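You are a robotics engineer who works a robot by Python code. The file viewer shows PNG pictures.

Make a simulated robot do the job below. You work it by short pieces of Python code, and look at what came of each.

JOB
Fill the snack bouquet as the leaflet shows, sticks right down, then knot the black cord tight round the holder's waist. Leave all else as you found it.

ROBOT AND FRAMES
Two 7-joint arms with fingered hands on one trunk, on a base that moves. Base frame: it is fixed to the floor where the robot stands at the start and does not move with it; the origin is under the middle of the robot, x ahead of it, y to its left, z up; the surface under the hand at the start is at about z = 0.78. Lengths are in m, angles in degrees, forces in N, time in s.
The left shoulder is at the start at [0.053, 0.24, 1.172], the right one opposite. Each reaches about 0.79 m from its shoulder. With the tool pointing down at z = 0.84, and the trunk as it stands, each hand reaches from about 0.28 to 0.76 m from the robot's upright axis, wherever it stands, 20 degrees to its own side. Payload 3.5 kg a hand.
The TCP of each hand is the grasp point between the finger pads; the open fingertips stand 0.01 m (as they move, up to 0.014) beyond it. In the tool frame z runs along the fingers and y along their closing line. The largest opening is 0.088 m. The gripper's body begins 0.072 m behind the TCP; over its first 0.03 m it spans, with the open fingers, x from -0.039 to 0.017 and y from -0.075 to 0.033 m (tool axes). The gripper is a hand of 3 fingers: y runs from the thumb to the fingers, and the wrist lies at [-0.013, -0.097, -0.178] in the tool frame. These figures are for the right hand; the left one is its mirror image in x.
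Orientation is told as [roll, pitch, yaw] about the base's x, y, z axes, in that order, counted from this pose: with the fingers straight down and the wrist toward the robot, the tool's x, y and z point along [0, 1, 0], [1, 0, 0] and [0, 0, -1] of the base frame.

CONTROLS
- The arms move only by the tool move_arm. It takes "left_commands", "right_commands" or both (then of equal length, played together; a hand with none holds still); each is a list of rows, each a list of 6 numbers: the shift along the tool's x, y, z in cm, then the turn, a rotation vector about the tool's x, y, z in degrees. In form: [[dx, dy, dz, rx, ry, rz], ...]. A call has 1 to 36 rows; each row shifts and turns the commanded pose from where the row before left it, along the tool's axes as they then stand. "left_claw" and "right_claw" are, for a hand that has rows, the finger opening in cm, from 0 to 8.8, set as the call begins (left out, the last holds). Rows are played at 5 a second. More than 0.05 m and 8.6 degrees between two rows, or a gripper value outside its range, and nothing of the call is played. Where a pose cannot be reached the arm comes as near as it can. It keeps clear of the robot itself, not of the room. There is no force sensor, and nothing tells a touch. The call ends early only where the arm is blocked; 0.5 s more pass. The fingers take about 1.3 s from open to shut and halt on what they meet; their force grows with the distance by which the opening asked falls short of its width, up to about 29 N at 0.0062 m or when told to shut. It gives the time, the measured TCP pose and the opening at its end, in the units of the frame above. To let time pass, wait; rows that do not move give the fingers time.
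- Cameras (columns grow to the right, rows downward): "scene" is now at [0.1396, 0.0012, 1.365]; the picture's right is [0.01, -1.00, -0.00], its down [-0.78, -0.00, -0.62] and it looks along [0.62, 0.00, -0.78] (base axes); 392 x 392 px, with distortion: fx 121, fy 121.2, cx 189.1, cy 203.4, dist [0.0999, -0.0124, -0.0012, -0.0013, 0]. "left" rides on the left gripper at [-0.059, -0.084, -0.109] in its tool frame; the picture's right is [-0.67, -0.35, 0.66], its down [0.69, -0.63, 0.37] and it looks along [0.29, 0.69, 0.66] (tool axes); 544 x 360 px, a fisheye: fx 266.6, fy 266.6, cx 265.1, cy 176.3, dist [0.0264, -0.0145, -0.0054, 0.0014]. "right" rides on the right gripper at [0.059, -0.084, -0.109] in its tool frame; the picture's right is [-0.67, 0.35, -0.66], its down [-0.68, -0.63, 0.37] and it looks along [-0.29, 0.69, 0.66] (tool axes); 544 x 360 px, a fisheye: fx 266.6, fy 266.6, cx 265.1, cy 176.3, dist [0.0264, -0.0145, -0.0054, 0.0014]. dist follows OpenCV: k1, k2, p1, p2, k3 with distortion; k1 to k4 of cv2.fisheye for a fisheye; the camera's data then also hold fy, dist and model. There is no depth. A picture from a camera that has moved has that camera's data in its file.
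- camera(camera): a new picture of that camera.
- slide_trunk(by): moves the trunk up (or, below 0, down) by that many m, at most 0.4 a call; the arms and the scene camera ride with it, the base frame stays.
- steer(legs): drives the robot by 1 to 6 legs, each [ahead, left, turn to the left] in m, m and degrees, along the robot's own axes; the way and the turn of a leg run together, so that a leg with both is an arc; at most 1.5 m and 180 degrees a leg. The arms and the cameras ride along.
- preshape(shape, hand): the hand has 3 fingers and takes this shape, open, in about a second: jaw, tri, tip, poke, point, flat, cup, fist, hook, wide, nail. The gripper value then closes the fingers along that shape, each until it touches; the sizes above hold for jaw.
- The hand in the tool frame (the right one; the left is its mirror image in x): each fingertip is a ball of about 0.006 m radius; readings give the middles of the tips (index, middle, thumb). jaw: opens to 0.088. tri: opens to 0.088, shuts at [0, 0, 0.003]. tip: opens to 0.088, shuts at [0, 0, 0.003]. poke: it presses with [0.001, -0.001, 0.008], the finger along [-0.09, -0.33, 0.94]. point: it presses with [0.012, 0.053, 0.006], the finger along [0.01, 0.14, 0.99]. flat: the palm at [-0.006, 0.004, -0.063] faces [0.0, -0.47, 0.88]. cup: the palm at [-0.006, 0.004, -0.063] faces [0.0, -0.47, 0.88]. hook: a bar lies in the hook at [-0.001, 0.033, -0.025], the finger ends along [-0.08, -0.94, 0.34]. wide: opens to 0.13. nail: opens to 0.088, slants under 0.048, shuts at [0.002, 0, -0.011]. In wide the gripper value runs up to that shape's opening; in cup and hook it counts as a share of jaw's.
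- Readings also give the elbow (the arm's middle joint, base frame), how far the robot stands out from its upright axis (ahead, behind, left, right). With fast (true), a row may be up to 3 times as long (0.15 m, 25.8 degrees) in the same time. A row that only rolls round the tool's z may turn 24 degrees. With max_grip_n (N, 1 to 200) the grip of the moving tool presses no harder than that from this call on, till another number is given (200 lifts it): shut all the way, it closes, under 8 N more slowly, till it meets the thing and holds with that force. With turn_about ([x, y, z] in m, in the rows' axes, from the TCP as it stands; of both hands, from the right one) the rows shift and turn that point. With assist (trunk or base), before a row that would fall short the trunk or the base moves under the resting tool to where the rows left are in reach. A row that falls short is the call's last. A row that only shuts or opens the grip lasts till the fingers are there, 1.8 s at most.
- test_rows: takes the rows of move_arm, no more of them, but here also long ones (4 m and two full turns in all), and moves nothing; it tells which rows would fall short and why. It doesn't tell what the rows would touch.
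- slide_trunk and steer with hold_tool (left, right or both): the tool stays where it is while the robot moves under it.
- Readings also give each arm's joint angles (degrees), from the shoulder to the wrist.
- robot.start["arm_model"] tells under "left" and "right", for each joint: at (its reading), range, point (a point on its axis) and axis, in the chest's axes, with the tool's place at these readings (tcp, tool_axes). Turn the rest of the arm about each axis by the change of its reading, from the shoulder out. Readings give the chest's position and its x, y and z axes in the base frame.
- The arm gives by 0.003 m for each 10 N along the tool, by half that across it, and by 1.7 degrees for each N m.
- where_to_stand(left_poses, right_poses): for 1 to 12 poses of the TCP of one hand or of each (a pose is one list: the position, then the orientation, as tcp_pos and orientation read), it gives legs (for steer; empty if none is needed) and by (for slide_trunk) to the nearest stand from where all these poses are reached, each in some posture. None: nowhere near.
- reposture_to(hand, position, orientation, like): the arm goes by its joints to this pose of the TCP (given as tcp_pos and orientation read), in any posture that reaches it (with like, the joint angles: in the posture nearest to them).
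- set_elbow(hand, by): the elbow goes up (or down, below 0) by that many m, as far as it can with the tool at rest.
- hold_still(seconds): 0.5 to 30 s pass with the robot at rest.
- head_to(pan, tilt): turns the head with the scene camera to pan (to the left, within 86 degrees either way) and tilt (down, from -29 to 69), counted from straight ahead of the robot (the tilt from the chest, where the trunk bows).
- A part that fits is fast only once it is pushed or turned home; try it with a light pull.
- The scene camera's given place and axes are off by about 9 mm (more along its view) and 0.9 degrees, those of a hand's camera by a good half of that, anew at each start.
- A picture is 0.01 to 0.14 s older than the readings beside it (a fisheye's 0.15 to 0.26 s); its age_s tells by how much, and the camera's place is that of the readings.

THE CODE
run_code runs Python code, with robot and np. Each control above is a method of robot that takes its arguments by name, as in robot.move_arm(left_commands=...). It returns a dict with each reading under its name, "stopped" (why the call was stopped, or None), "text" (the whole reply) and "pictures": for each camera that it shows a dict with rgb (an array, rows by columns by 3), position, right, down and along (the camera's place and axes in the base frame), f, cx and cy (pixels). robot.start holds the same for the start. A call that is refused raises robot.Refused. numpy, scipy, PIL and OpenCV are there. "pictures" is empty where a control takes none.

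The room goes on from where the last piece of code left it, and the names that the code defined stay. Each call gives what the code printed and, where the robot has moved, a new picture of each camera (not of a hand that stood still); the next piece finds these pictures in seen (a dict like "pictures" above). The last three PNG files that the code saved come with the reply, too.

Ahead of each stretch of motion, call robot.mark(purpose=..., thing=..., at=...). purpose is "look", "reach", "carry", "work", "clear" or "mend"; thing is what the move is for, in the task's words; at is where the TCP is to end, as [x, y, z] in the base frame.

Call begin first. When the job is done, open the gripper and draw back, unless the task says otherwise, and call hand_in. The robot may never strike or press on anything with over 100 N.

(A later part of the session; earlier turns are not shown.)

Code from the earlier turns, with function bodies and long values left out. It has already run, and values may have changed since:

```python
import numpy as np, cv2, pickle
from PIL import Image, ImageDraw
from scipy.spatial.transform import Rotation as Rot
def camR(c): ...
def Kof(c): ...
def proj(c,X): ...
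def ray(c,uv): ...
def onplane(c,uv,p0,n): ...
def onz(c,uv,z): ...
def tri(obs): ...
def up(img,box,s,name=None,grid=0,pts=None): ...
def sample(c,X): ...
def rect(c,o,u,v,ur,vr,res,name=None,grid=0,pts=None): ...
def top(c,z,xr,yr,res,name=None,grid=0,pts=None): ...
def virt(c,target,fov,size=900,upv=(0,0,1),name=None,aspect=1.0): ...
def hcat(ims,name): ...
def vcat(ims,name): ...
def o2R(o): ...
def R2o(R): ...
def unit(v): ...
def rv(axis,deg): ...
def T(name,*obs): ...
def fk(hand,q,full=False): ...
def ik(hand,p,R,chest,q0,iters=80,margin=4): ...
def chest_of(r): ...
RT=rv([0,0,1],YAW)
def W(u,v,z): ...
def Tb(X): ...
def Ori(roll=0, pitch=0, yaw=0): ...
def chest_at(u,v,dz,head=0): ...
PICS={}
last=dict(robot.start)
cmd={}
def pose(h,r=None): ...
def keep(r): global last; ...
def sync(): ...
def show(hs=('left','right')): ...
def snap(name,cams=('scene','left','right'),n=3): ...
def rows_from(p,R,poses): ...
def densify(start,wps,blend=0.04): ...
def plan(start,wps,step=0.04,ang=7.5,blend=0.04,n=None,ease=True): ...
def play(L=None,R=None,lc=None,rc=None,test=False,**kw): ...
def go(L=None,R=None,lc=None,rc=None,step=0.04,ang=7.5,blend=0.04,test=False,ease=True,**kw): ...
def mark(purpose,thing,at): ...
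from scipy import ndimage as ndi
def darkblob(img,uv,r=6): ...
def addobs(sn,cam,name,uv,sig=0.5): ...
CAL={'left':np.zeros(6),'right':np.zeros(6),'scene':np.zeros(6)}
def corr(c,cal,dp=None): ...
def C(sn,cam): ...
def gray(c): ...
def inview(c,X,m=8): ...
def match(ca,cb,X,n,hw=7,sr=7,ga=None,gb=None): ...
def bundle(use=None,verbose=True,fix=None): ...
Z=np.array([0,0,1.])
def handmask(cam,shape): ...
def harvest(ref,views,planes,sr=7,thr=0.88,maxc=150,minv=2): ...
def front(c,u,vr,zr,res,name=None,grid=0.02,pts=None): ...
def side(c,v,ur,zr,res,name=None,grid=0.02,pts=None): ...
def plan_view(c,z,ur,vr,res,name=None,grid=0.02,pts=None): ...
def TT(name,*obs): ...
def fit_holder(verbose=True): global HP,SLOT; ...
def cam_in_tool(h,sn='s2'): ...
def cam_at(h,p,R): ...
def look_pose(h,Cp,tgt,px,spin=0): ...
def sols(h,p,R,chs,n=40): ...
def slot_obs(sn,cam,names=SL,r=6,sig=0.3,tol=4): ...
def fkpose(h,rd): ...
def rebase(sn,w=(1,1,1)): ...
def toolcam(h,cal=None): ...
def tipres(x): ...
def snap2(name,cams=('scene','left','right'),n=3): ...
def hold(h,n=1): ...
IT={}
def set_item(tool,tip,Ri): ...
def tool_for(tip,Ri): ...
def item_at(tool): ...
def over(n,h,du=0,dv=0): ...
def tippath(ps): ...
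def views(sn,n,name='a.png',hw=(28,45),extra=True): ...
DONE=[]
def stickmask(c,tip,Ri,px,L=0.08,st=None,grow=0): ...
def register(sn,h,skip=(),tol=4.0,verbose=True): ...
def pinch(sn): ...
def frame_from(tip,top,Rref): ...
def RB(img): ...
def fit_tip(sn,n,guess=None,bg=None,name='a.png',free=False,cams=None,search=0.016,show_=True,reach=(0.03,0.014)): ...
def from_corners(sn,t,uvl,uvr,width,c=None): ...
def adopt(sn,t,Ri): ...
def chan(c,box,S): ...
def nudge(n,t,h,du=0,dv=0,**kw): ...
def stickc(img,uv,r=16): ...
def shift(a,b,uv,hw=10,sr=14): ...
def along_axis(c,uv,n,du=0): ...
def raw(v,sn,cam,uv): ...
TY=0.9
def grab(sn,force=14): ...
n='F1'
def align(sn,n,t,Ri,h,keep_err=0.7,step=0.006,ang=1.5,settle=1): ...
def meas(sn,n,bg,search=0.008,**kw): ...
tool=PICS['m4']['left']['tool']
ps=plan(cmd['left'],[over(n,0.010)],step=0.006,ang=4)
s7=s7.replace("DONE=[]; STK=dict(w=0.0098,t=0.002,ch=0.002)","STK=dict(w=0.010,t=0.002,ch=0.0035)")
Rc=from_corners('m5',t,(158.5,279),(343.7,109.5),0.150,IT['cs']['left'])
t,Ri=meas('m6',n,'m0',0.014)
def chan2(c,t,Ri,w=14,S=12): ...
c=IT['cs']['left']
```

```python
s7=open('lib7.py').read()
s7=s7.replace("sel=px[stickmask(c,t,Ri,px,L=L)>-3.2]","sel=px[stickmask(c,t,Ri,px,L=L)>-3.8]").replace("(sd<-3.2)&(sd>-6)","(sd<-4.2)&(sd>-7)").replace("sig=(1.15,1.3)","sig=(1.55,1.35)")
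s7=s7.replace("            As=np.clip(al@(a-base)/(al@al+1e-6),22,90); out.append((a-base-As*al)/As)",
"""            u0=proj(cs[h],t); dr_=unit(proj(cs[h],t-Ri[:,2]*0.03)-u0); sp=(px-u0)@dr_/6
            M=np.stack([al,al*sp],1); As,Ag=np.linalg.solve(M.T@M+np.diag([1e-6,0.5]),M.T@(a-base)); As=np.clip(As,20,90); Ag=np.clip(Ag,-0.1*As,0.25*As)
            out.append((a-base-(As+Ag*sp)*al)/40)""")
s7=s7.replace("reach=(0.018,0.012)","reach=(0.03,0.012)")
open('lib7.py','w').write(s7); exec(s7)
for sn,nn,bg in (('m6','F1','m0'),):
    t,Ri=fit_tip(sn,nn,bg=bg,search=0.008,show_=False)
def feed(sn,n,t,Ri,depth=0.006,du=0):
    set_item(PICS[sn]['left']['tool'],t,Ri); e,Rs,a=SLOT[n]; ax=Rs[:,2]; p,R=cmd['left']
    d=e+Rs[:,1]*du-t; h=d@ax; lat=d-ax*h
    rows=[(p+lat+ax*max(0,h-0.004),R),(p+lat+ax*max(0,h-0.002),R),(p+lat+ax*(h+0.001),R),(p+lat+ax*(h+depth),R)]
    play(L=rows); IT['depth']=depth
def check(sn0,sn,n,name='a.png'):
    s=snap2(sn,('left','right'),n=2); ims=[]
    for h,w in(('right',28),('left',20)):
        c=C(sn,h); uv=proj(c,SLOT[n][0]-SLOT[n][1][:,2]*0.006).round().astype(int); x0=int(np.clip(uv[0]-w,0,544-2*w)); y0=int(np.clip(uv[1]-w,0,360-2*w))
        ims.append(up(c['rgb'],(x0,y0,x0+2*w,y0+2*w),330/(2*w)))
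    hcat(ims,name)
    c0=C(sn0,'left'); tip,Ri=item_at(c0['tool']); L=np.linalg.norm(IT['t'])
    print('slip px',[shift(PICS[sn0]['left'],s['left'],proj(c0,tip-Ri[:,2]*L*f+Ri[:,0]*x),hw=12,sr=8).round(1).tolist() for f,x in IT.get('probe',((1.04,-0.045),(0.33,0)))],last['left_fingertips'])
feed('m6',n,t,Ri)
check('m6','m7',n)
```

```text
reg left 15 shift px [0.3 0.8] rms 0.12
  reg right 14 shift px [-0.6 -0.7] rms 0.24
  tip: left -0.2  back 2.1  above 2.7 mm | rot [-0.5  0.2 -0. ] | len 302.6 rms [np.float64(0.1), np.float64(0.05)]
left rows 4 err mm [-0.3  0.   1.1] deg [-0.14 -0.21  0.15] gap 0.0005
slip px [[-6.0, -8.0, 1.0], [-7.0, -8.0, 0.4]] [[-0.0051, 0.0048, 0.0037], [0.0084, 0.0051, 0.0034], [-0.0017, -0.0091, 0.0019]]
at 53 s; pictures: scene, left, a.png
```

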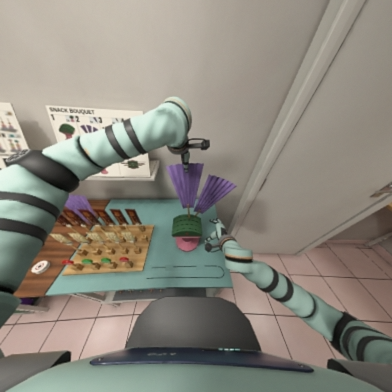

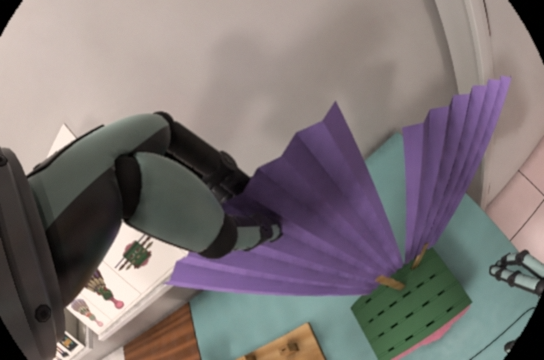

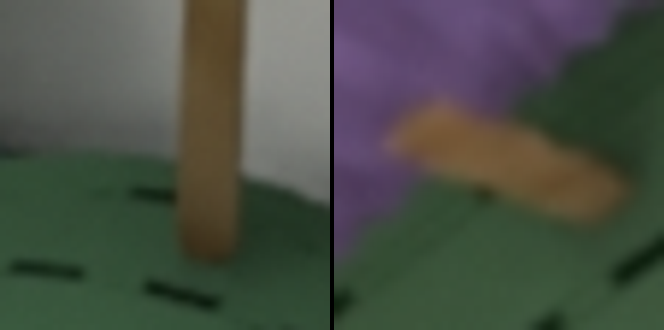

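```python
t,Ri=fit_tip('m7',n,bg='m0',search=0.03,show_=False)
mark('mend','middle fan',cmd['left'][0]+Z*0.01)
p,R=cmd['left']; play(L=[(p+Z*0.004,R),(p+Z*0.010,R),(p+Z*0.010,R)])
t,Ri=meas('m8',n,'m0',0.03); print(last['left_fingertips'],last['t'])
up(PICS['m8']['left']['rgb'],(150,80,420,320),2.6,'b.png',grid=20)
```

```text
reg left 15 shift px [-0.7  0.2] rms 0.09
  reg right 14 shift px [-0.   0.3] rms 0.23
  tip: left -12.4  back -15.9  above -0.8 mm | rot [ 2.7 -2.3 -0.2] | len 299.9 rms [np.float64(0.06), np.float64(0.06)]
left rows 3 err mm [-0.6 -1.  -0.1] deg [-0.14 -0.11  0.15] gap 0.0005
  reg left 15 shift px [-0.7  0.2] rms 0.13
  reg right 13 shift px [-0.2  0.1] rms 0.23
  tip: left -11.4  back -16.6  above 5.6 mm | rot [ 2.6 -2.  -0.2] | len 302.1 rms [np.float64(0.05), np.float64(0.05)]
[[-0.0051, 0.0048, 0.0037], [0.0084, 0.0051, 0.0034], [-0.0012, -0.0091, 0.0019]] 53.6
at 54 s; pictures: scene, left, a.png, b.png
```

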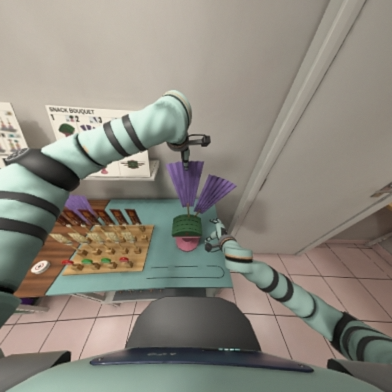

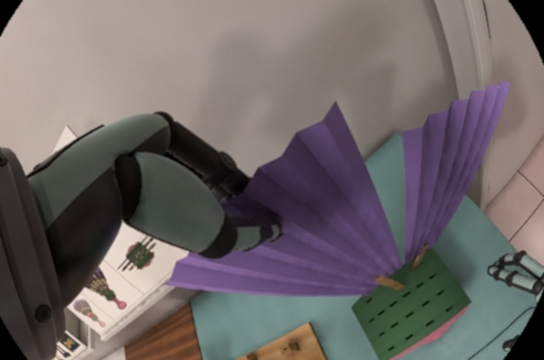

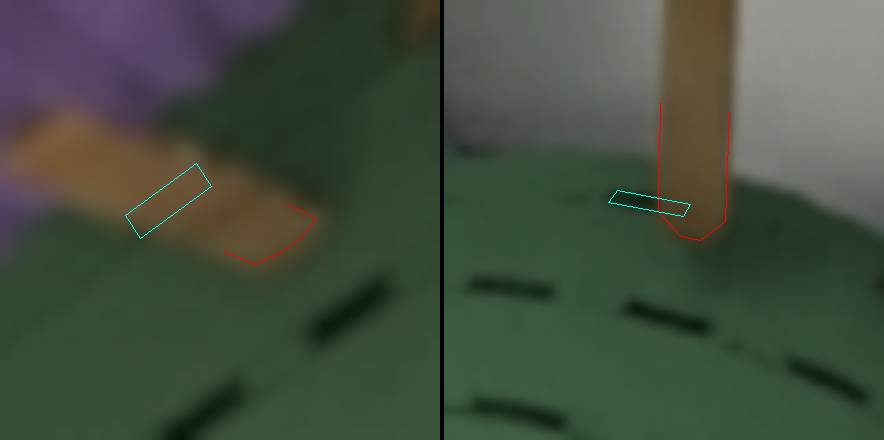

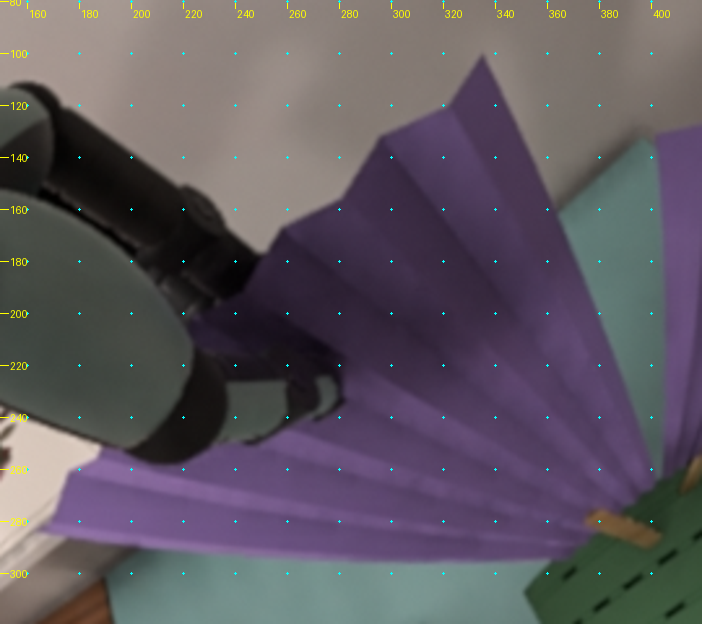

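```python
Rc=from_corners('m8',t,(159,283),(335.2,100.3),0.150,IT['cs']['left']); print(np.degrees(Rot.from_matrix(SLOT[n][1].T@Rc).as_rotvec()))
Ri=frame_from(t,pinch('m8'),Rc)
def align(sn,n,t,Ri,h,keep_err=0.3,step=0.006,ang=2.5,settle=1,du=0.001):
    tool=PICS[sn]['left']['tool']; set_item(tool,t,Ri)
    err=tool[0]-cmd['left'][0]
    cmd['left']=(tool[0]-keep_err*err,tool[1])
    ps=plan(cmd['left'],[over(n,h,du)],step=step,ang=ang); play(L=ps+[ps[-1]]*settle)
mark('carry','middle fan',over(n,-0.04)[0])
align('m8',n,t,Ri,0.0045)
t,Ri=meas('m9',n,'m0',0.01); print(last['left_fingertips'],last['t'])
# slot width from the dark profile
for sn,h in (('s4','right'),('s2','right'),('m9','left')):
    c=register(sn,h,verbose=False); out=[]
    for nn in ('P1','P2','C2','B3','B2'):
        e,Rs,a=SLOT[nn]; ys=np.arange(-0.009,0.009,0.0002); X=e+ys[:,None,None]*Rs[:,1]+np.linspace(-0.003,0.003,7)[None,:,None]*Rs[:,0]
        g_=sample(c,X)[...,1].astype(float).mean(1); bg_=np.linspace(g_[:8].mean(),g_[-8:].mean(),len(g_)); out.append((round(((bg_-g_)/bg_).sum()*0.2,2),round((g_/bg_).min(),2)))
    print(sn,h,out)
```

```text
corners: len 318.4 pinch in item [-3.5 -2.9 16.3]
[ 3.2289 -2.6002 -2.7739]
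left rows 5 err mm [ 0.1 -1.3 -0.7] deg [ 0.25  0.23 -0.02] gap 0.0001
  reg left 15 shift px [-1.1  1.7] rms 0.09
  reg right 13 shift px [ 0.2 -0.1] rms 0.24
  tip: left 7.8  back 23.1  above 6.8 mm | rot [-4.2  1.7 -0. ] | len 300.3 rms [np.float64(0.06), np.float64(0.05)]
[[-0.0051, 0.0048, 0.0037], [0.0084, 0.0051, 0.0034], [-0.0014, -0.0088, 0.0031]] 55.0
s4 right [(np.float64(2.4), np.float64(0.36)), (np.float64(2.4), np.float64(0.34)), (np.float64(2.24), np.float64(0.43)), (np.float64(2.31), np.float64(0.44)), (np.float64(2.09), np.float64(0.52))]
s2 right [(np.float64(2.28), np.float64(0.48)), (np.float64(2.28), np.float64(0.47)), (np.float64(2.36), np.float64(0.5)), (np.float64(2.33), np.float64(0.52)), (np.float64(2.15), np.float64(0.54))]
m9 left [(np.float64(2.62), np.float64(0.28)), (np.float64(2.61), np.float64(0.28)), (np.float64(2.5), np.float64(0.34)), (np.float64(2.35), np.float64(0.37)), (np.float64(2.42), np.float64(0.36))]
at 55 s; pictures: scene, left, a.png
```

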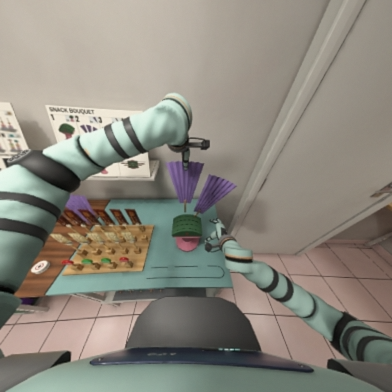

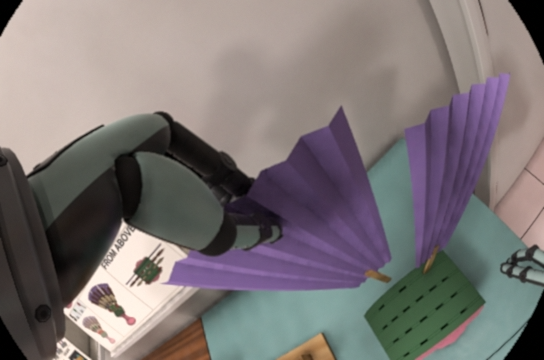

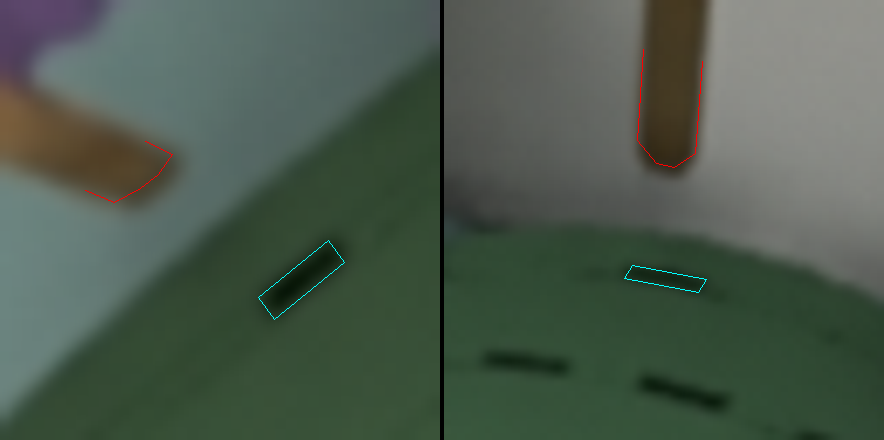

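```python
def fan_corners(sn):
    f=PICS[sn]['left']['rgb'].astype(float); m=((f[...,2]-f[...,1])>10)&((f[...,0]-f[...,1])>6)
    c=corr(PICS[sn]['left'],CAL['left']); tip,Ri=item_at(c['tool']); lab,k=ndi.label(m); uv=proj(c,tip-Ri[:,2]*0.22-Ri[:,0]*0.025).round().astype(int)
    yy,xx=np.nonzero(lab==lab[uv[1],uv[0]]); out=[]
    mid=proj(c,tip-Ri[:,2]*0.25)
    for s in (1,-1):
        g_=proj(c,tip-Ri[:,2]*0.315+Ri[:,0]*0.075*s); d=unit(g_-mid); near=np.hypot(xx-g_[0],yy-g_[1])<35; sc=(xx*d[0]+yy*d[1])*near; i=np.argmax(sc) if sc.max()>0 and (sc[near].min()>0) else np.argmax(np.where(near,xx*d[0]+yy*d[1],-1e9))
        out.append(np.array([xx[i],yy[i]])+d*(1.5 if s>0 else 0.7))
    return out
for sn in ('m2','m5','m6','m8','m9'): print(sn,fan_corners(sn))
Rc=from_corners('m9',t,*fan_corners('m9'),0.150,IT['cs']['left']); print(np.degrees(Rot.from_matrix(SLOT[n][1].T@Rc).as_rotvec()))
Ri=frame_from(t,pinch('m9'),Rc)
align('m9',n,t,Ri,0.0045,ang=1.2,step=0.004)
t,Ri=meas('m10',n,'m0',0.02); print(last['left_fingertips'],last['t'],fan_corners('m10'))
```

```text
m2 [array([167.5559, 278.4056]), array([340.1832, 104.3244])]
m5 [array([162.5559, 279.4056]), array([343.1832, 111.3244])]
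m6 [array([162.5559, 280.4056]), array([343.1832, 111.3244])]
m8 [array([163.5559, 284.4056]), array([335.1832, 101.3244])]
m9 [array([161.5559, 283.4056]), array([341.1832, 106.3244])]
  corners: len 313.4 pinch in item [-2.6 -4.4 13.2]
[-3.413   1.1398 -0.4668]
left rows 7 err mm [-0.9 -0.2 -1.6] deg [-0.03 -0.16  0.08] gap 0.0001
  reg left 16 shift px [1.6 0.9] rms 0.13
  reg right 14 shift px [-0.9 -0.4] rms 0.29
  tip: left 3.7  back 3.5  above 2.5 mm | rot [-0.6  0.8 -0. ] | len 300.9 rms [np.float64(0.04), np.float64(0.05)]
[[-0.0051, 0.0048, 0.0037], [0.0084, 0.0051, 0.0034], [-0.0014, -0.0088, 0.0031]] 56.5 [array([161.5695, 283.4512]), array([341.2144, 106.3336])]
at 57 s; pictures: scene, left, a.png
```

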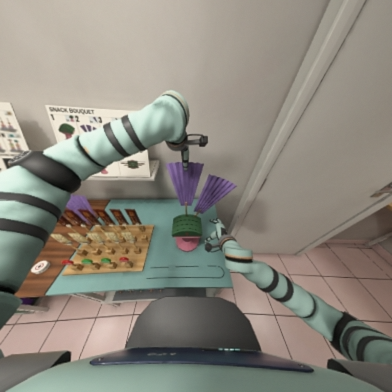

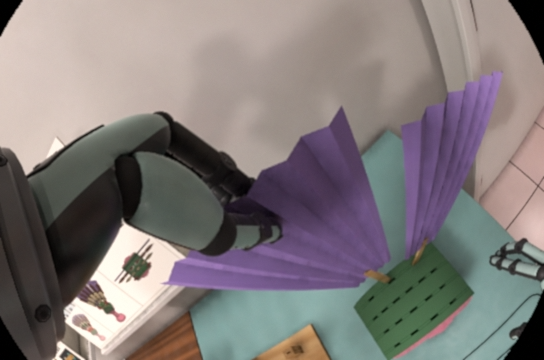

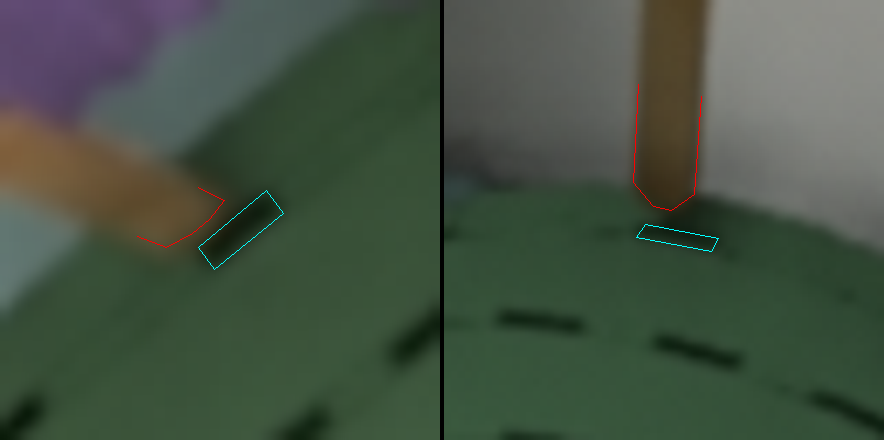

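```python
import io,contextlib
tc=toolcam('left'); sv=dict(IT)
for sn,g_ in (('m2',(-4.9,-20.4,16.2)),('m5',(-9.6,11.5,11.4)),('m6',(0,2.1,2.7)),('m7',(-12.4,-15.9,-0.8)),('m8',(-11.4,-16.6,5.6)),('m9',(7.8,23.1,6.8)),('m10',(3.7,3.5,2.5))):
    e,Rs,a=SLOT[n]
    with contextlib.redirect_stdout(io.StringIO()): tt,_=fit_tip(sn,n,bg='m0',guess=e+Rs@(np.array(g_)*[1,1,-1])/1000,search=0,show_=False)
    c=IT['cs']['left']; y=(tt-c['position'])@camR(c); print(sn,'tip px',proj(c,tt).round(2),'tip in tool',((tc['position']+camR(tc)@y)*1000).round(1),'tool',(Tb(PICS[sn]['left']['tool'][0])*1000).round(1),R2o(RT.T@PICS[sn]['left']['tool'][1]).round(2),PICS[sn]['read']['left_joint angles'])
IT.update(sv)
```

```text
m2 tip px [404.27 280.31] tip in tool [  2.2 -23.7 299.6] tool [  45.5    6.3 1302.3] [-0.3   0.03  0.86] [92.7, 34.8, -57.2, 88.6, 100.3, -116.8, 107.9]
m5 tip px [390.45 283.69] tip in tool [ 21.8 -14.8 299.3] tool [  44.8   13.2 1298.2] [-6.13 -4.53  4.71] [89.7, 38.4, -56.9, 96.1, 94.0, -112.7, 114.7]
m6 tip px [390.36 283.71] tip in tool [ 22.4 -14.3 302. ] tool [  43.9   11.4 1291.5] [-4.05 -2.57  1.26] [89.2, 37.6, -56.6, 94.4, 95.2, -112.2, 109.5]
m7 tip px [402.05 287.26] tip in tool [ 10.3 -30.3 298. ] tool [  42.3   12.2 1284.8] [-4.12 -2.78  1.35] [88.4, 37.8, -57.0, 95.3, 94.2, -111.7, 110.0]
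m8 tip px [401.1  287.73] tip in tool [ 12.  -29.8 299.2] tool [  41.5   11.6 1293.4] [-4.13 -2.69  1.35] [88.9, 37.5, -55.7, 94.8, 95.5, -113.4, 110.1]
m9 tip px [388.09 279.96] tip in tool [ 21.5  -8.  298.9] tool [  45.    11.5 1292.4] [-1.83 -5.11 -1.6 ] [88.3, 37.4, -55.7, 95.7, 92.4, -112.5, 106.5]
m10 tip px [387.77 280.12] tip in tool [ 22.3  -7.6 300.4] tool [  44.6   12.  1289.6] [-3.68 -1.14 -1.94] [87.9, 37.3, -54.6, 93.1, 95.8, -111.5, 104.3]
at 57 s; pictures: none, as the robot has not moved
```

```python
def swing(sn,n,t,h=None,du=0.001,dv=0.0,rows=2):
    """turn about the TCP so that the tip comes over the slot; sink to h"""
    e,Rs,a=SLOT[n]; ax=Rs[:,2]; tp=PICS[sn]['left']['tool'][0]; p,R=cmd['left']
    d=e+Rs[:,1]*du+Rs[:,0]*dv-t; hh=d@ax; lat=d-ax*hh; L=t-tp
    w=np.cross(L,lat)/(L@L); dz=0 if h is None else hh-h
    return [(p+ax*dz*f,Rot.from_rotvec(w*min(1,f*1.5)).as_matrix()@R) for f in np.arange(1,rows+1)/rows]
play(L=swing('m10',n,t,0.002))
t,Ri=meas('m11',n,'m0',0.006); print(last['left_fingertips'],last['t'])
```

```text
left rows 2 err mm [-0.2 -0.3 -1.1] deg [-0.2   0.01 -0.03] gap 0.0001
  reg left 16 shift px [2.8 1. ] rms 0.14
  reg right 13 shift px [-1.1 -0.5] rms 0.29
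  tip: left 0.9  back 1.6  above 3.2 mm | rot [-0.1  0.2  0. ] | len 300.4 rms [np.float64(0.05), np.float64(0.03)]
[[-0.0051, 0.0048, 0.0037], [0.0084, 0.0051, 0.0034], [-0.0014, -0.0088, 0.0031]] 57.1
at 57 s; pictures: scene, a.png
```

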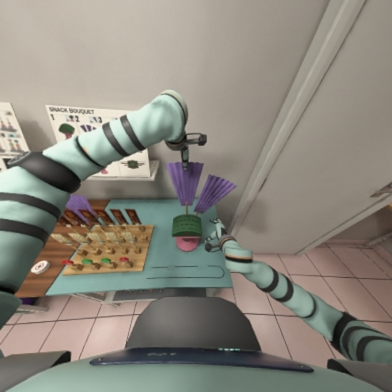

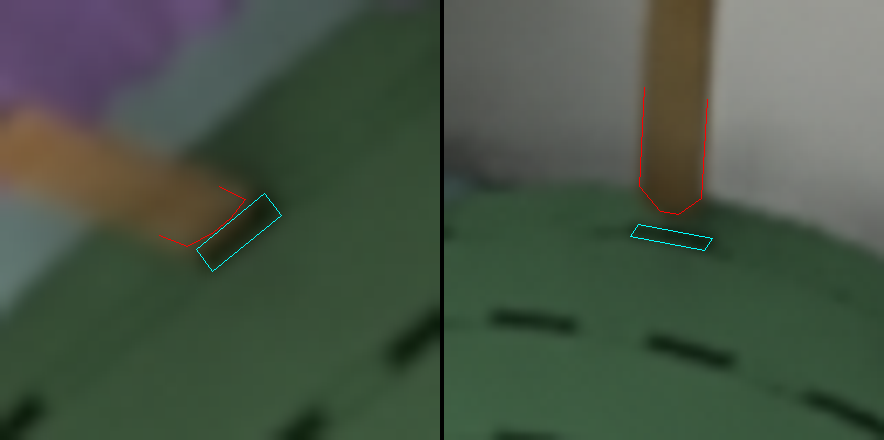

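```python
set_item(PICS['m11']['left']['tool'],t,Ri)
ps=swing('m11',n,t,0.002,rows=1); p,R=ps[-1]; ax=SLOT[n][1][:,2]
play(L=ps+[(p+ax*0.0015,R),(p+ax*0.003,R),(p+ax*0.005,R)])
IT['probe']=((1.04,-0.06),(0.36,0)); check('m11','m12',n)
```

```text
left rows 4 err mm [ 0.2  0.6 -0.3] deg [ 0.08 -0.1  -0.03] gap 0.0001
slip px [[0.2, 0.2, 1.0], [-0.9, -0.5, 0.9]] [[-0.0051, 0.0048, 0.0037], [0.0084, 0.0051, 0.0034], [-0.0014, -0.0088, 0.0031]]
at 58 s; pictures: scene, left, a.png
```

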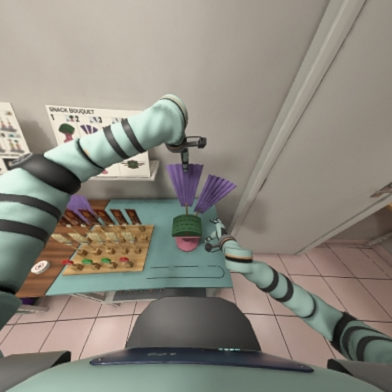

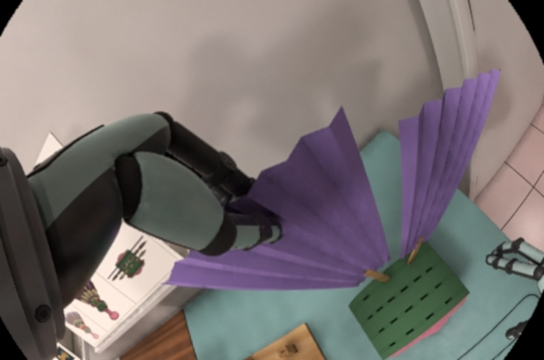

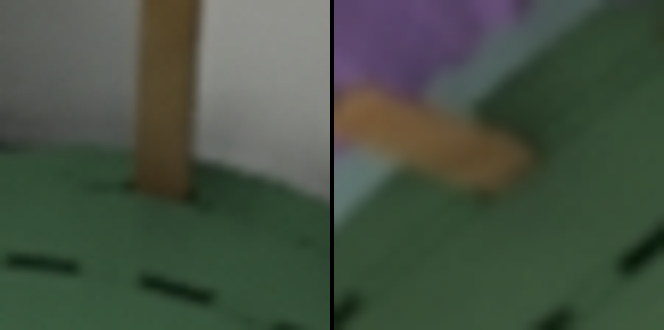

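```python
def push(n,d,slow=0.004):
    ax=SLOT[n][1][:,2]; p,R=cmd['left']; k=max(1,int(np.ceil((d-slow)/0.009)))
    ds=[(d-slow)*i/k for i in range(1,k+1)]+[d]
    play(L=[(p+ax*x,R) for x in ds])
def slotview(sn,n,zr=(-0.01,0.10),du=-0.001,res=0.00025,w=0.03,h='right'):
    c=register(sn,h,skip=(n,),verbose=False); e,Rs,a=SLOT[n]
    return rect(c,e+Rs[:,1]*du,-Rs[:,0],-Rs[:,2],(-w,w),(zr[1],zr[0]),res,grid=0.01)
mark('work','middle fan, stick right down',cmd['left'][0]+ax*0.04)
push(n,0.040)
s=snap2('m13',('left','right'),n=2); print(shift(PICS['m12']['left'],s['left'],(325,130)),last['left_fingertips'])
hcat([slotview('m13','F1'),slotview('m13','F2'),slotview('s14_6','F2')],'a.png')
```

```text
left rows 6 err mm [-0.4  0.3 -1.4] deg [-0.02 -0.1  -0.03] gap 0.0001
[1.5688 0.8098 0.9931] [[-0.0053, 0.0044, 0.0037], [0.0084, 0.0051, 0.0034], [-0.0002, -0.0096, 0.0037]]
at 60 s; pictures: scene, left, a.png
```

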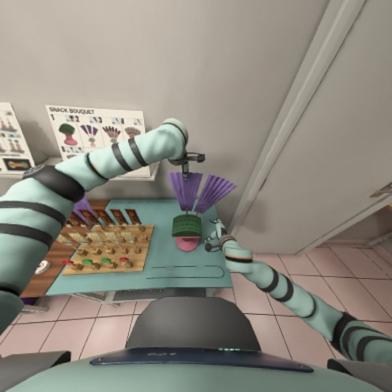

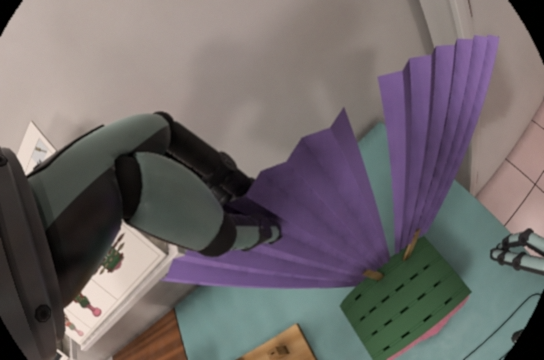

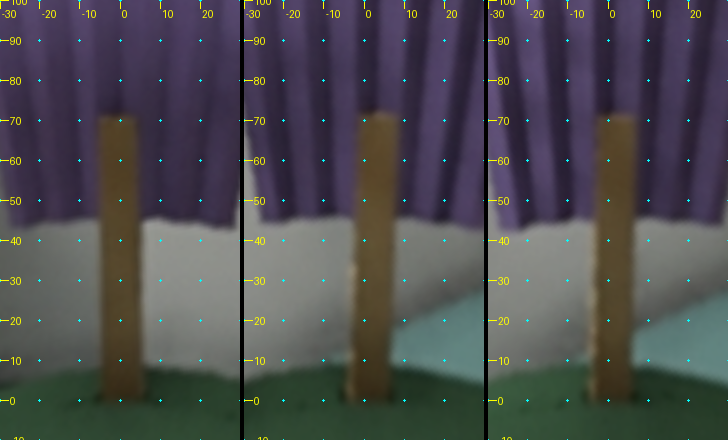

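```python
p,R=cmd['left']; play(L=[(p+ax*0.002,R),(p+ax*0.004,R)])
s=snap2('m14',('left','right'),n=2); print(shift(PICS['m13']['left'],s['left'],(325,130)),last['left_fingertips'])
c=register('m13','right',skip=(n,),verbose=False); uv=proj(c,SLOT[n][0]-ax*0.071); print('stick top moved px',shift(PICS['m13']['right'],s['right'],uv,hw=9,sr=10),'holder',shift(PICS['m13']['right'],s['right'],(118,246)))
```

```text
left rows 2 err mm [-0.1  0.3 -1.9] deg [ 0.09 -0.   -0.03] gap 0.0002
[-6.8054 -7.9565  0.9968] [[-0.0046, 0.002, 0.0028], [0.0084, 0.0051, 0.0034], [-0.0009, -0.0055, 0.0015]]
stick top moved px [ 0.2313 -0.2784  0.9582] holder [ 0.0252 -0.2026  0.8954]
at 60 s; pictures: scene, left
```

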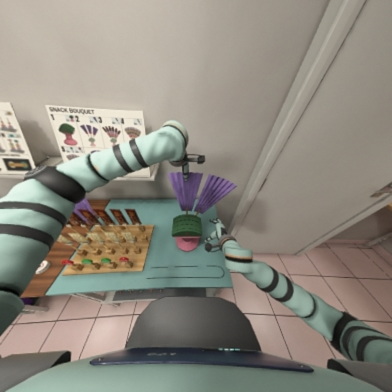

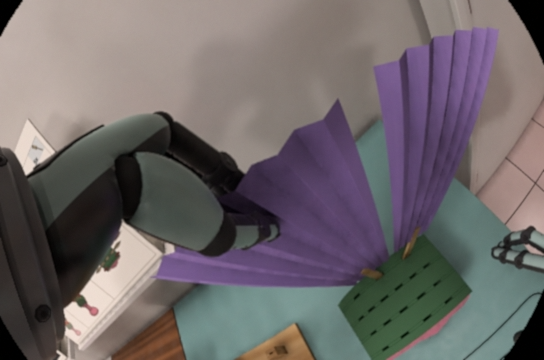

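```python
def release(n,thing,open_=3.6,back=0.035):
    DONE.append(n); ax=SLOT[n][1][:,2]; p,R=cmd['left']
    mark('clear',thing,p-ax*back)
    play(L=[(p-ax*0.002,R),(p-ax*0.003,R),(p-ax*0.014,R),(p-ax*back,R)],lc=open_)
    return cmd['left']
c=C('m0','left'); print(Tb(onz(c,(179,296),1.108)))
p,R=release('F1','middle fan')
g=(W(0.0705,0.591,1.094),Ori(10,0,TY))
mark('reach','left fan',g[0])
wps=[(p+Z*0.02,R),(W(0.06,0.25,1.27),Ori(4,0,TY)),(g[0]+Z*0.075,g[1]),g]
r=go(L=wps,step=0.045,blend=0.05)
s=snap2('l0'); show(('left',))
```

```text
[0.0746 0.5192 1.108 ]
left rows 4 err mm [-0.5  1.3 -0.3] deg [ 0.08 -0.1   0.07] gap 0.03
left rows 17 err mm [ 2.7 -2.3 -1.9] deg [-0.2 -0.1  0.1] gap 0.0353
left uvz [0.0732 0.5887 1.0921] rpy(table) [ 9.8 -0.1  1. ] gap 0.0353 q [42.9, 68.6, -30.0, 52.7, 89.6, -62.1, 2.0] elb [-0.3   0.48  1.27]
t 66.0 stopped None
at 66 s; pictures: scene, left
```

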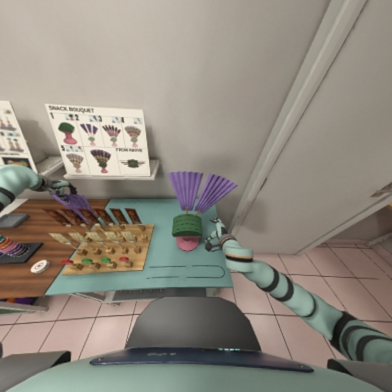

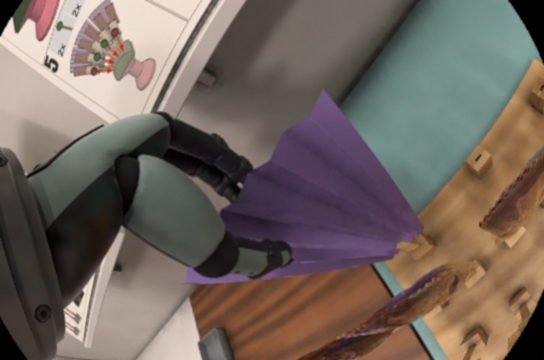

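```python
c=C('l0','left'); a_,b_=Tb(onz(c,(323.5,89.5),1.108)),Tb(onz(c,(185,281),1.108)); print('corners',a_,b_,(a_+b_)/2)
s=grab('l1',5); print(last['t'])
p,R=cmd['left']; tool=s['left']['tool']
set_item((tool[0],R),W(0.069,0.591,0.794),Ori(0,0,TY)); IT['t']=rv([1,0,0],2)@IT['t']; IT['R']=rv([1,0,0],2)@IT['R']
n='F0'; mark('carry','left fan',over(n,-0.04)[0])
up_=plan(cmd['left'],[(p+Z*0.05,R)],step=0.016,ease=False)
wps=[(p+Z*0.09,R),tool_for(W(0.065,0.30,0.98),Ori(-8,0,TY)),tool_for(W(0.045,0.14,1.02),Ori(-21,0,TY)),over(n,0.02)]
ps=[(p+Z*0.005,R)]+up_+plan(up_[-1],wps,step=0.035,blend=0.05); ps.append(ps[-1])
play(L=ps)
t,Ri=meas('l2',n,'l0',0.025); print(last['left_fingertips'],last['t'],fan_corners('l2'))
```

```text
corners [0.0756 0.5151 1.108 ] [0.0709 0.6574 1.108 ] [0.0732 0.5862 1.108 ]
left rows 1 err mm [ 2.3 -2.1 -1.9] deg [-0.2 -0.1  0.1] gap 0.0021
tips [[-0.0052, 0.0045, 0.0032], [0.0102, 0.0048, 0.003], [0.0003, -0.0096, 0.002]]
68.1
left rows 21 err mm [ 0.1 -0.2 -0.5] deg [0.09 0.04 0.02] gap 0.001
  reg left 15 shift px [-0.2  0.9] rms 0.13
  reg right 13 shift px [-0.6  0.3] rms 0.18
  tip: left 4.3  back -3.4  above -0.1 mm | rot [ 0.9  1.1 -0.1] | len 316.9 rms [np.float64(0.08), np.float64(0.06)]
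[[-0.0052, 0.0045, 0.0032], [0.0102, 0.0048, 0.003], [0.0007, -0.0097, 0.0021]] 73.2 [array([206.6123, 287.5695]), array([343.0439, 109.3014])]
at 73 s; pictures: scene, left, a.png
```

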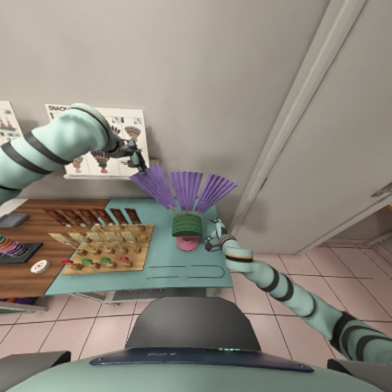

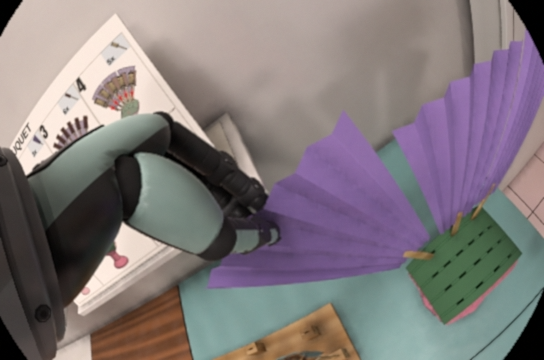

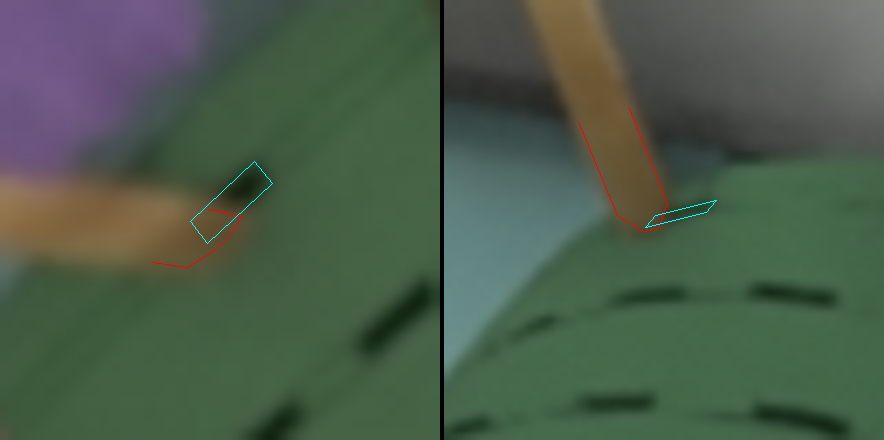

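```python
Rc=from_corners('l2',t,(205,287.5),(344.5,111),0.150,IT['cs']['left']); print(np.degrees(Rot.from_matrix(SLOT[n][1].T@Rc).as_rotvec()))
c=C('l2','left')
hcat([up(PICS['l1']['left']['rgb'],(200,150,320,270),5.5,grid=20),up(c['rgb'],(200,150,320,270),5.5,grid=20,pts=[proj(c,c['tool'][0]+c['tool'][1]@np.array(x)) for x in c['tips']])],'a.png')
```

```text
corners: len 312.0 pinch in item [-2.7 -5.5 -4.8]
[ 1.9246  0.5988 -1.3457]
at 73 s; pictures: a.png
```

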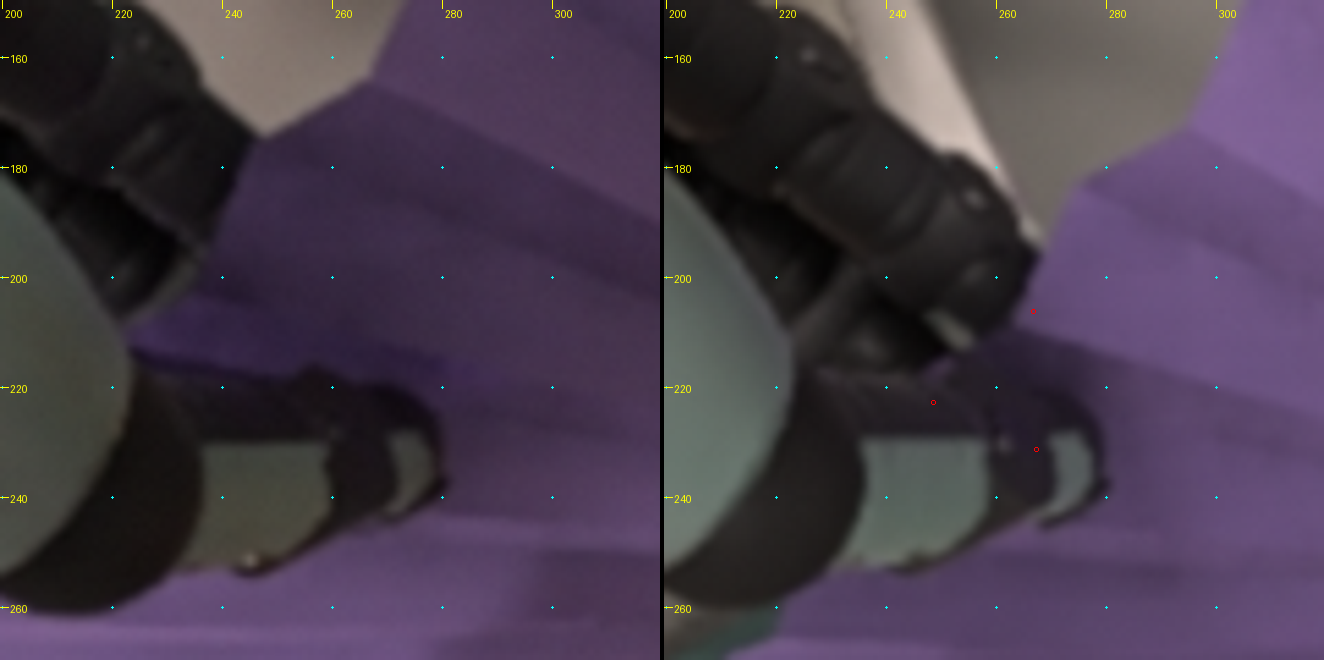

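```python
Ri=frame_from(t,pinch('l2'),Rc); set_item(PICS['l2']['left']['tool'],t,Ri); ax=SLOT[n][1][:,2]
p,R=cmd['left']; first=(p-ax*0.002,R)
ps=swing('l2',n,t,0.003,du=0.0015,rows=3); ps=[(ps[-1][0],q[1]) for q in ps]
play(L=[first]+ps)
t,Ri=meas('l3',n,'l0',0.008); print(last['left_fingertips'],last['t'],fan_corners('l3'))
```

```text
left rows 4 err mm [ 0.7  0.4 -1.4] deg [-0.11 -0.16 -0.28] gap 0.0032
  reg left 15 shift px [-1.  -0.1] rms 0.13
  reg right 13 shift px [-0.7  0.4] rms 0.16
  tip: left -2.2  back 16.4  above 1.9 mm | rot [-2.6 -0.3 -1. ] | len 318.4 rms [np.float64(0.08), np.float64(0.06)]
[[-0.0058, 0.0037, 0.0036], [0.0094, 0.0045, 0.0028], [0.0001, -0.01, 0.0016]] 74.0 [array([207.6174, 286.5817]), array([344.0986, 108.307 ])]
at 74 s; pictures: scene, a.png
```

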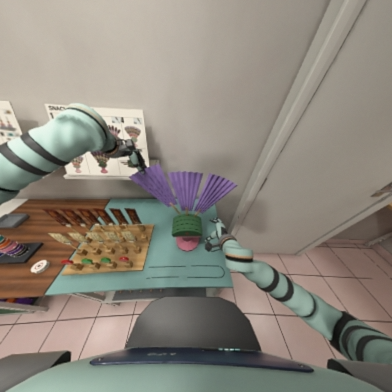

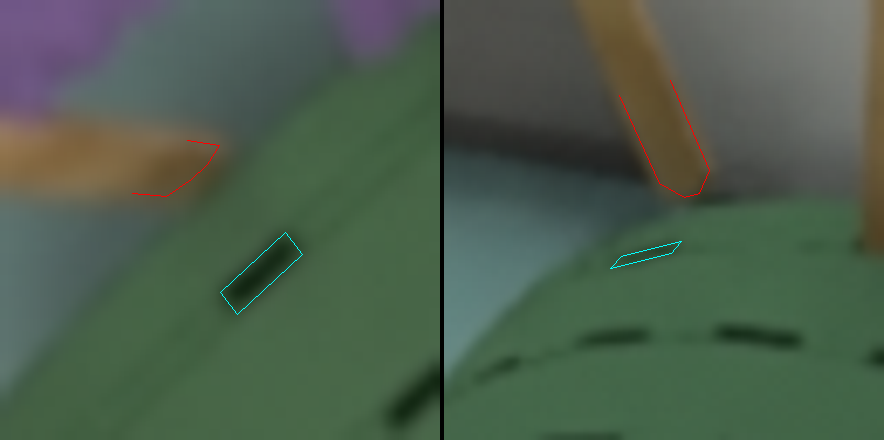

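```python
set_item(PICS['l3']['left']['tool'],t,Ri)
p,R=cmd['left']; ps=swing('l3',n,t,0.004,du=0.001,rows=6); ps=[(ps[-1][0],q[1]) for q in ps]
play(L=[(ps[0][0],R)]+ps[:5])
t,Ri=meas('l4',n,'l0',0.012); print(last['left_fingertips'],last['t'],fan_corners('l4'))
```

```text
left rows 6 err mm [ 0.5  0.  -2.4] deg [-0.13 -0.09 -0.25] gap 0.0032
  reg left 14 shift px [2.2 1.7] rms 0.11
  reg right 13 shift px [ 0.1 -0.6] rms 0.16
  tip: left 2.0  back 6.2  above 4.1 mm | rot [-0.8  0.6 -1. ] | len 316.8 rms [np.float64(0.08), np.float64(0.08)]
[[-0.0058, 0.0037, 0.0036], [0.0094, 0.0045, 0.0028], [0.0001, -0.01, 0.0016]] 75.3 [array([207.6369, 286.6261]), array([344.1093, 108.3086])]
at 75 s; pictures: scene, a.png
```

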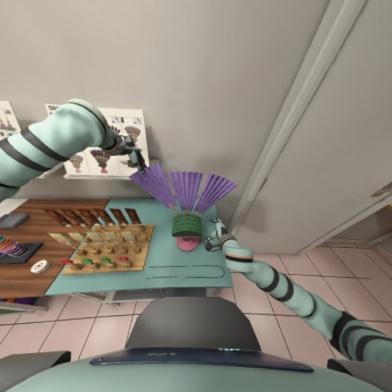

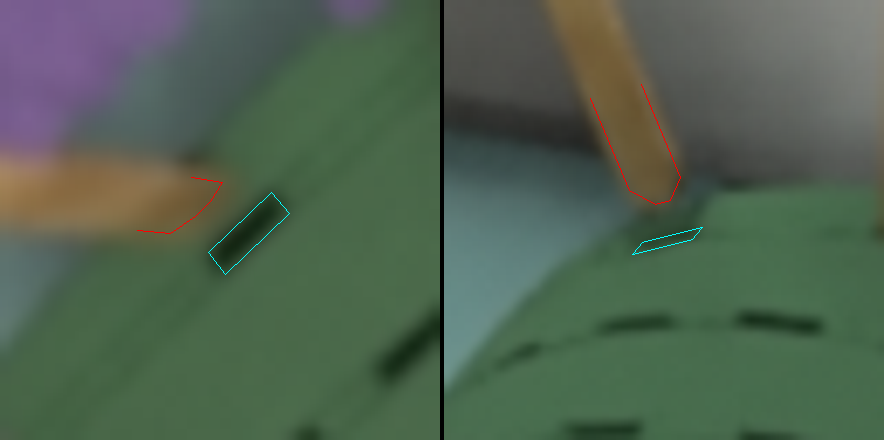

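```python
set_item(PICS['l4']['left']['tool'],t,Ri)
play(L=swing('l4',n,t,0.0025,du=0.0012,rows=2))
t,Ri=meas('l5',n,'l0',0.006); print(last['left_fingertips'],last['t'],fan_corners('l5'))
```

```text
left rows 2 err mm [ 1.   0.  -1.6] deg [-0.26 -0.33 -0.18] gap 0.0032
  reg left 15 shift px [-0.1  0.6] rms 0.12
  reg right 13 shift px [ 0.1 -0.7] rms 0.13
  tip: left -2.4  back -1.2  above 2.7 mm | rot [ 0.6 -0.2 -1. ] | len 317.1 rms [np.float64(0.06), np.float64(0.07)]
[[-0.0057, 0.005, 0.0025], [0.0094, 0.0045, 0.0028], [0.0001, -0.01, 0.0016]] 76.2 [array([207.64  , 286.6327]), array([344.1175, 108.3099])]
at 76 s; pictures: scene, a.png
```

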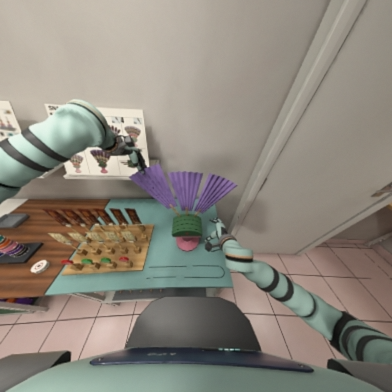

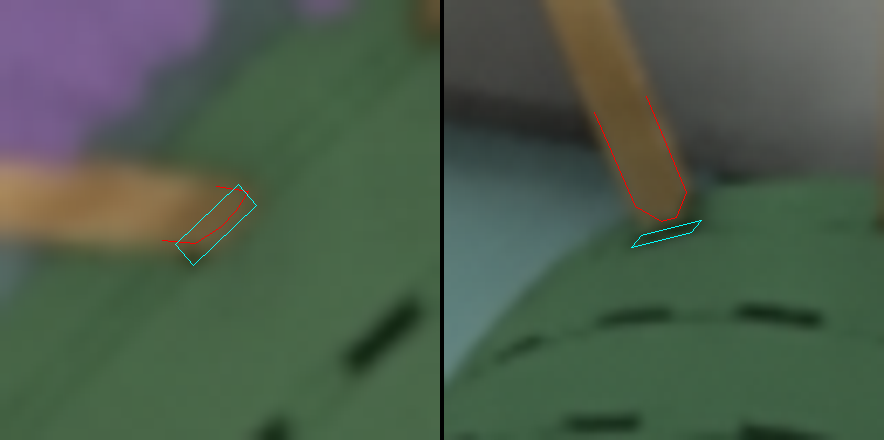

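```python
def meas(sn,n,bg,search=0.008,wait=False,**kw):
    if wait: keep(robot.hold_still(seconds=0.5))
    s=snap2(sn,('left','right')); return fit_tip(sn,n,bg=bg,search=search,**kw)
t,Ri=meas('l6',n,'l0',0.006,wait=True); print(last['left_fingertips'],last['t'],fan_corners('l6'))
```

```text
reg left 14 shift px [-0.4  0. ] rms 0.1
  reg right 13 shift px [ 0.2 -0.6] rms 0.2
  tip: left -10.8  back -15.8  above 73.5 mm | rot [ 4.2 -2.1 -1.1] | len 247.1 rms [np.float64(0.45), np.float64(0.46)]
[[-0.0054, 0.0047, 0.0031], [0.0086, 0.0045, 0.0026], [-0.0011, -0.0092, 0.0028]] 76.7 [array([201.64  , 295.6327]), array([342.1175, 108.3099])]
at 77 s; pictures: scene, a.png
```

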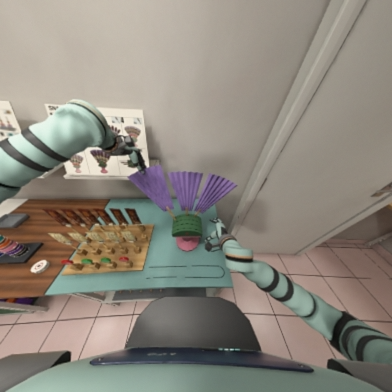

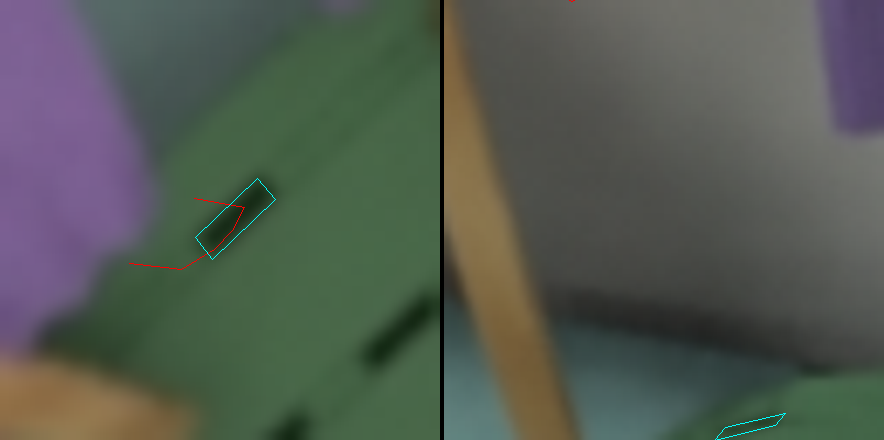

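```python
hcat([up(PICS['l6']['left']['rgb'],(180,90,480,340),2.4,grid=20),up(PICS['l6']['right']['rgb'],(0,20,250,270),2.4,grid=20)],'a.png')
e,Rs,a=SLOT[n]
t,Ri=fit_tip('l6',n,bg='l0',guess=e+Rs@np.array([0.025,-0.008,0.0]),search=0.02,name='b.png')
```

```text
reg left 14 shift px [-0.4  0. ] rms 0.1
  reg right 13 shift px [ 0.2 -0.6] rms 0.2
  tip: left 25.2  back -18.4  above 3.9 mm | rot [ 3.7  4.8 -0.8] | len 317.7 rms [np.float64(0.09), np.float64(0.09)]
at 77 s; pictures: a.png, b.png
```

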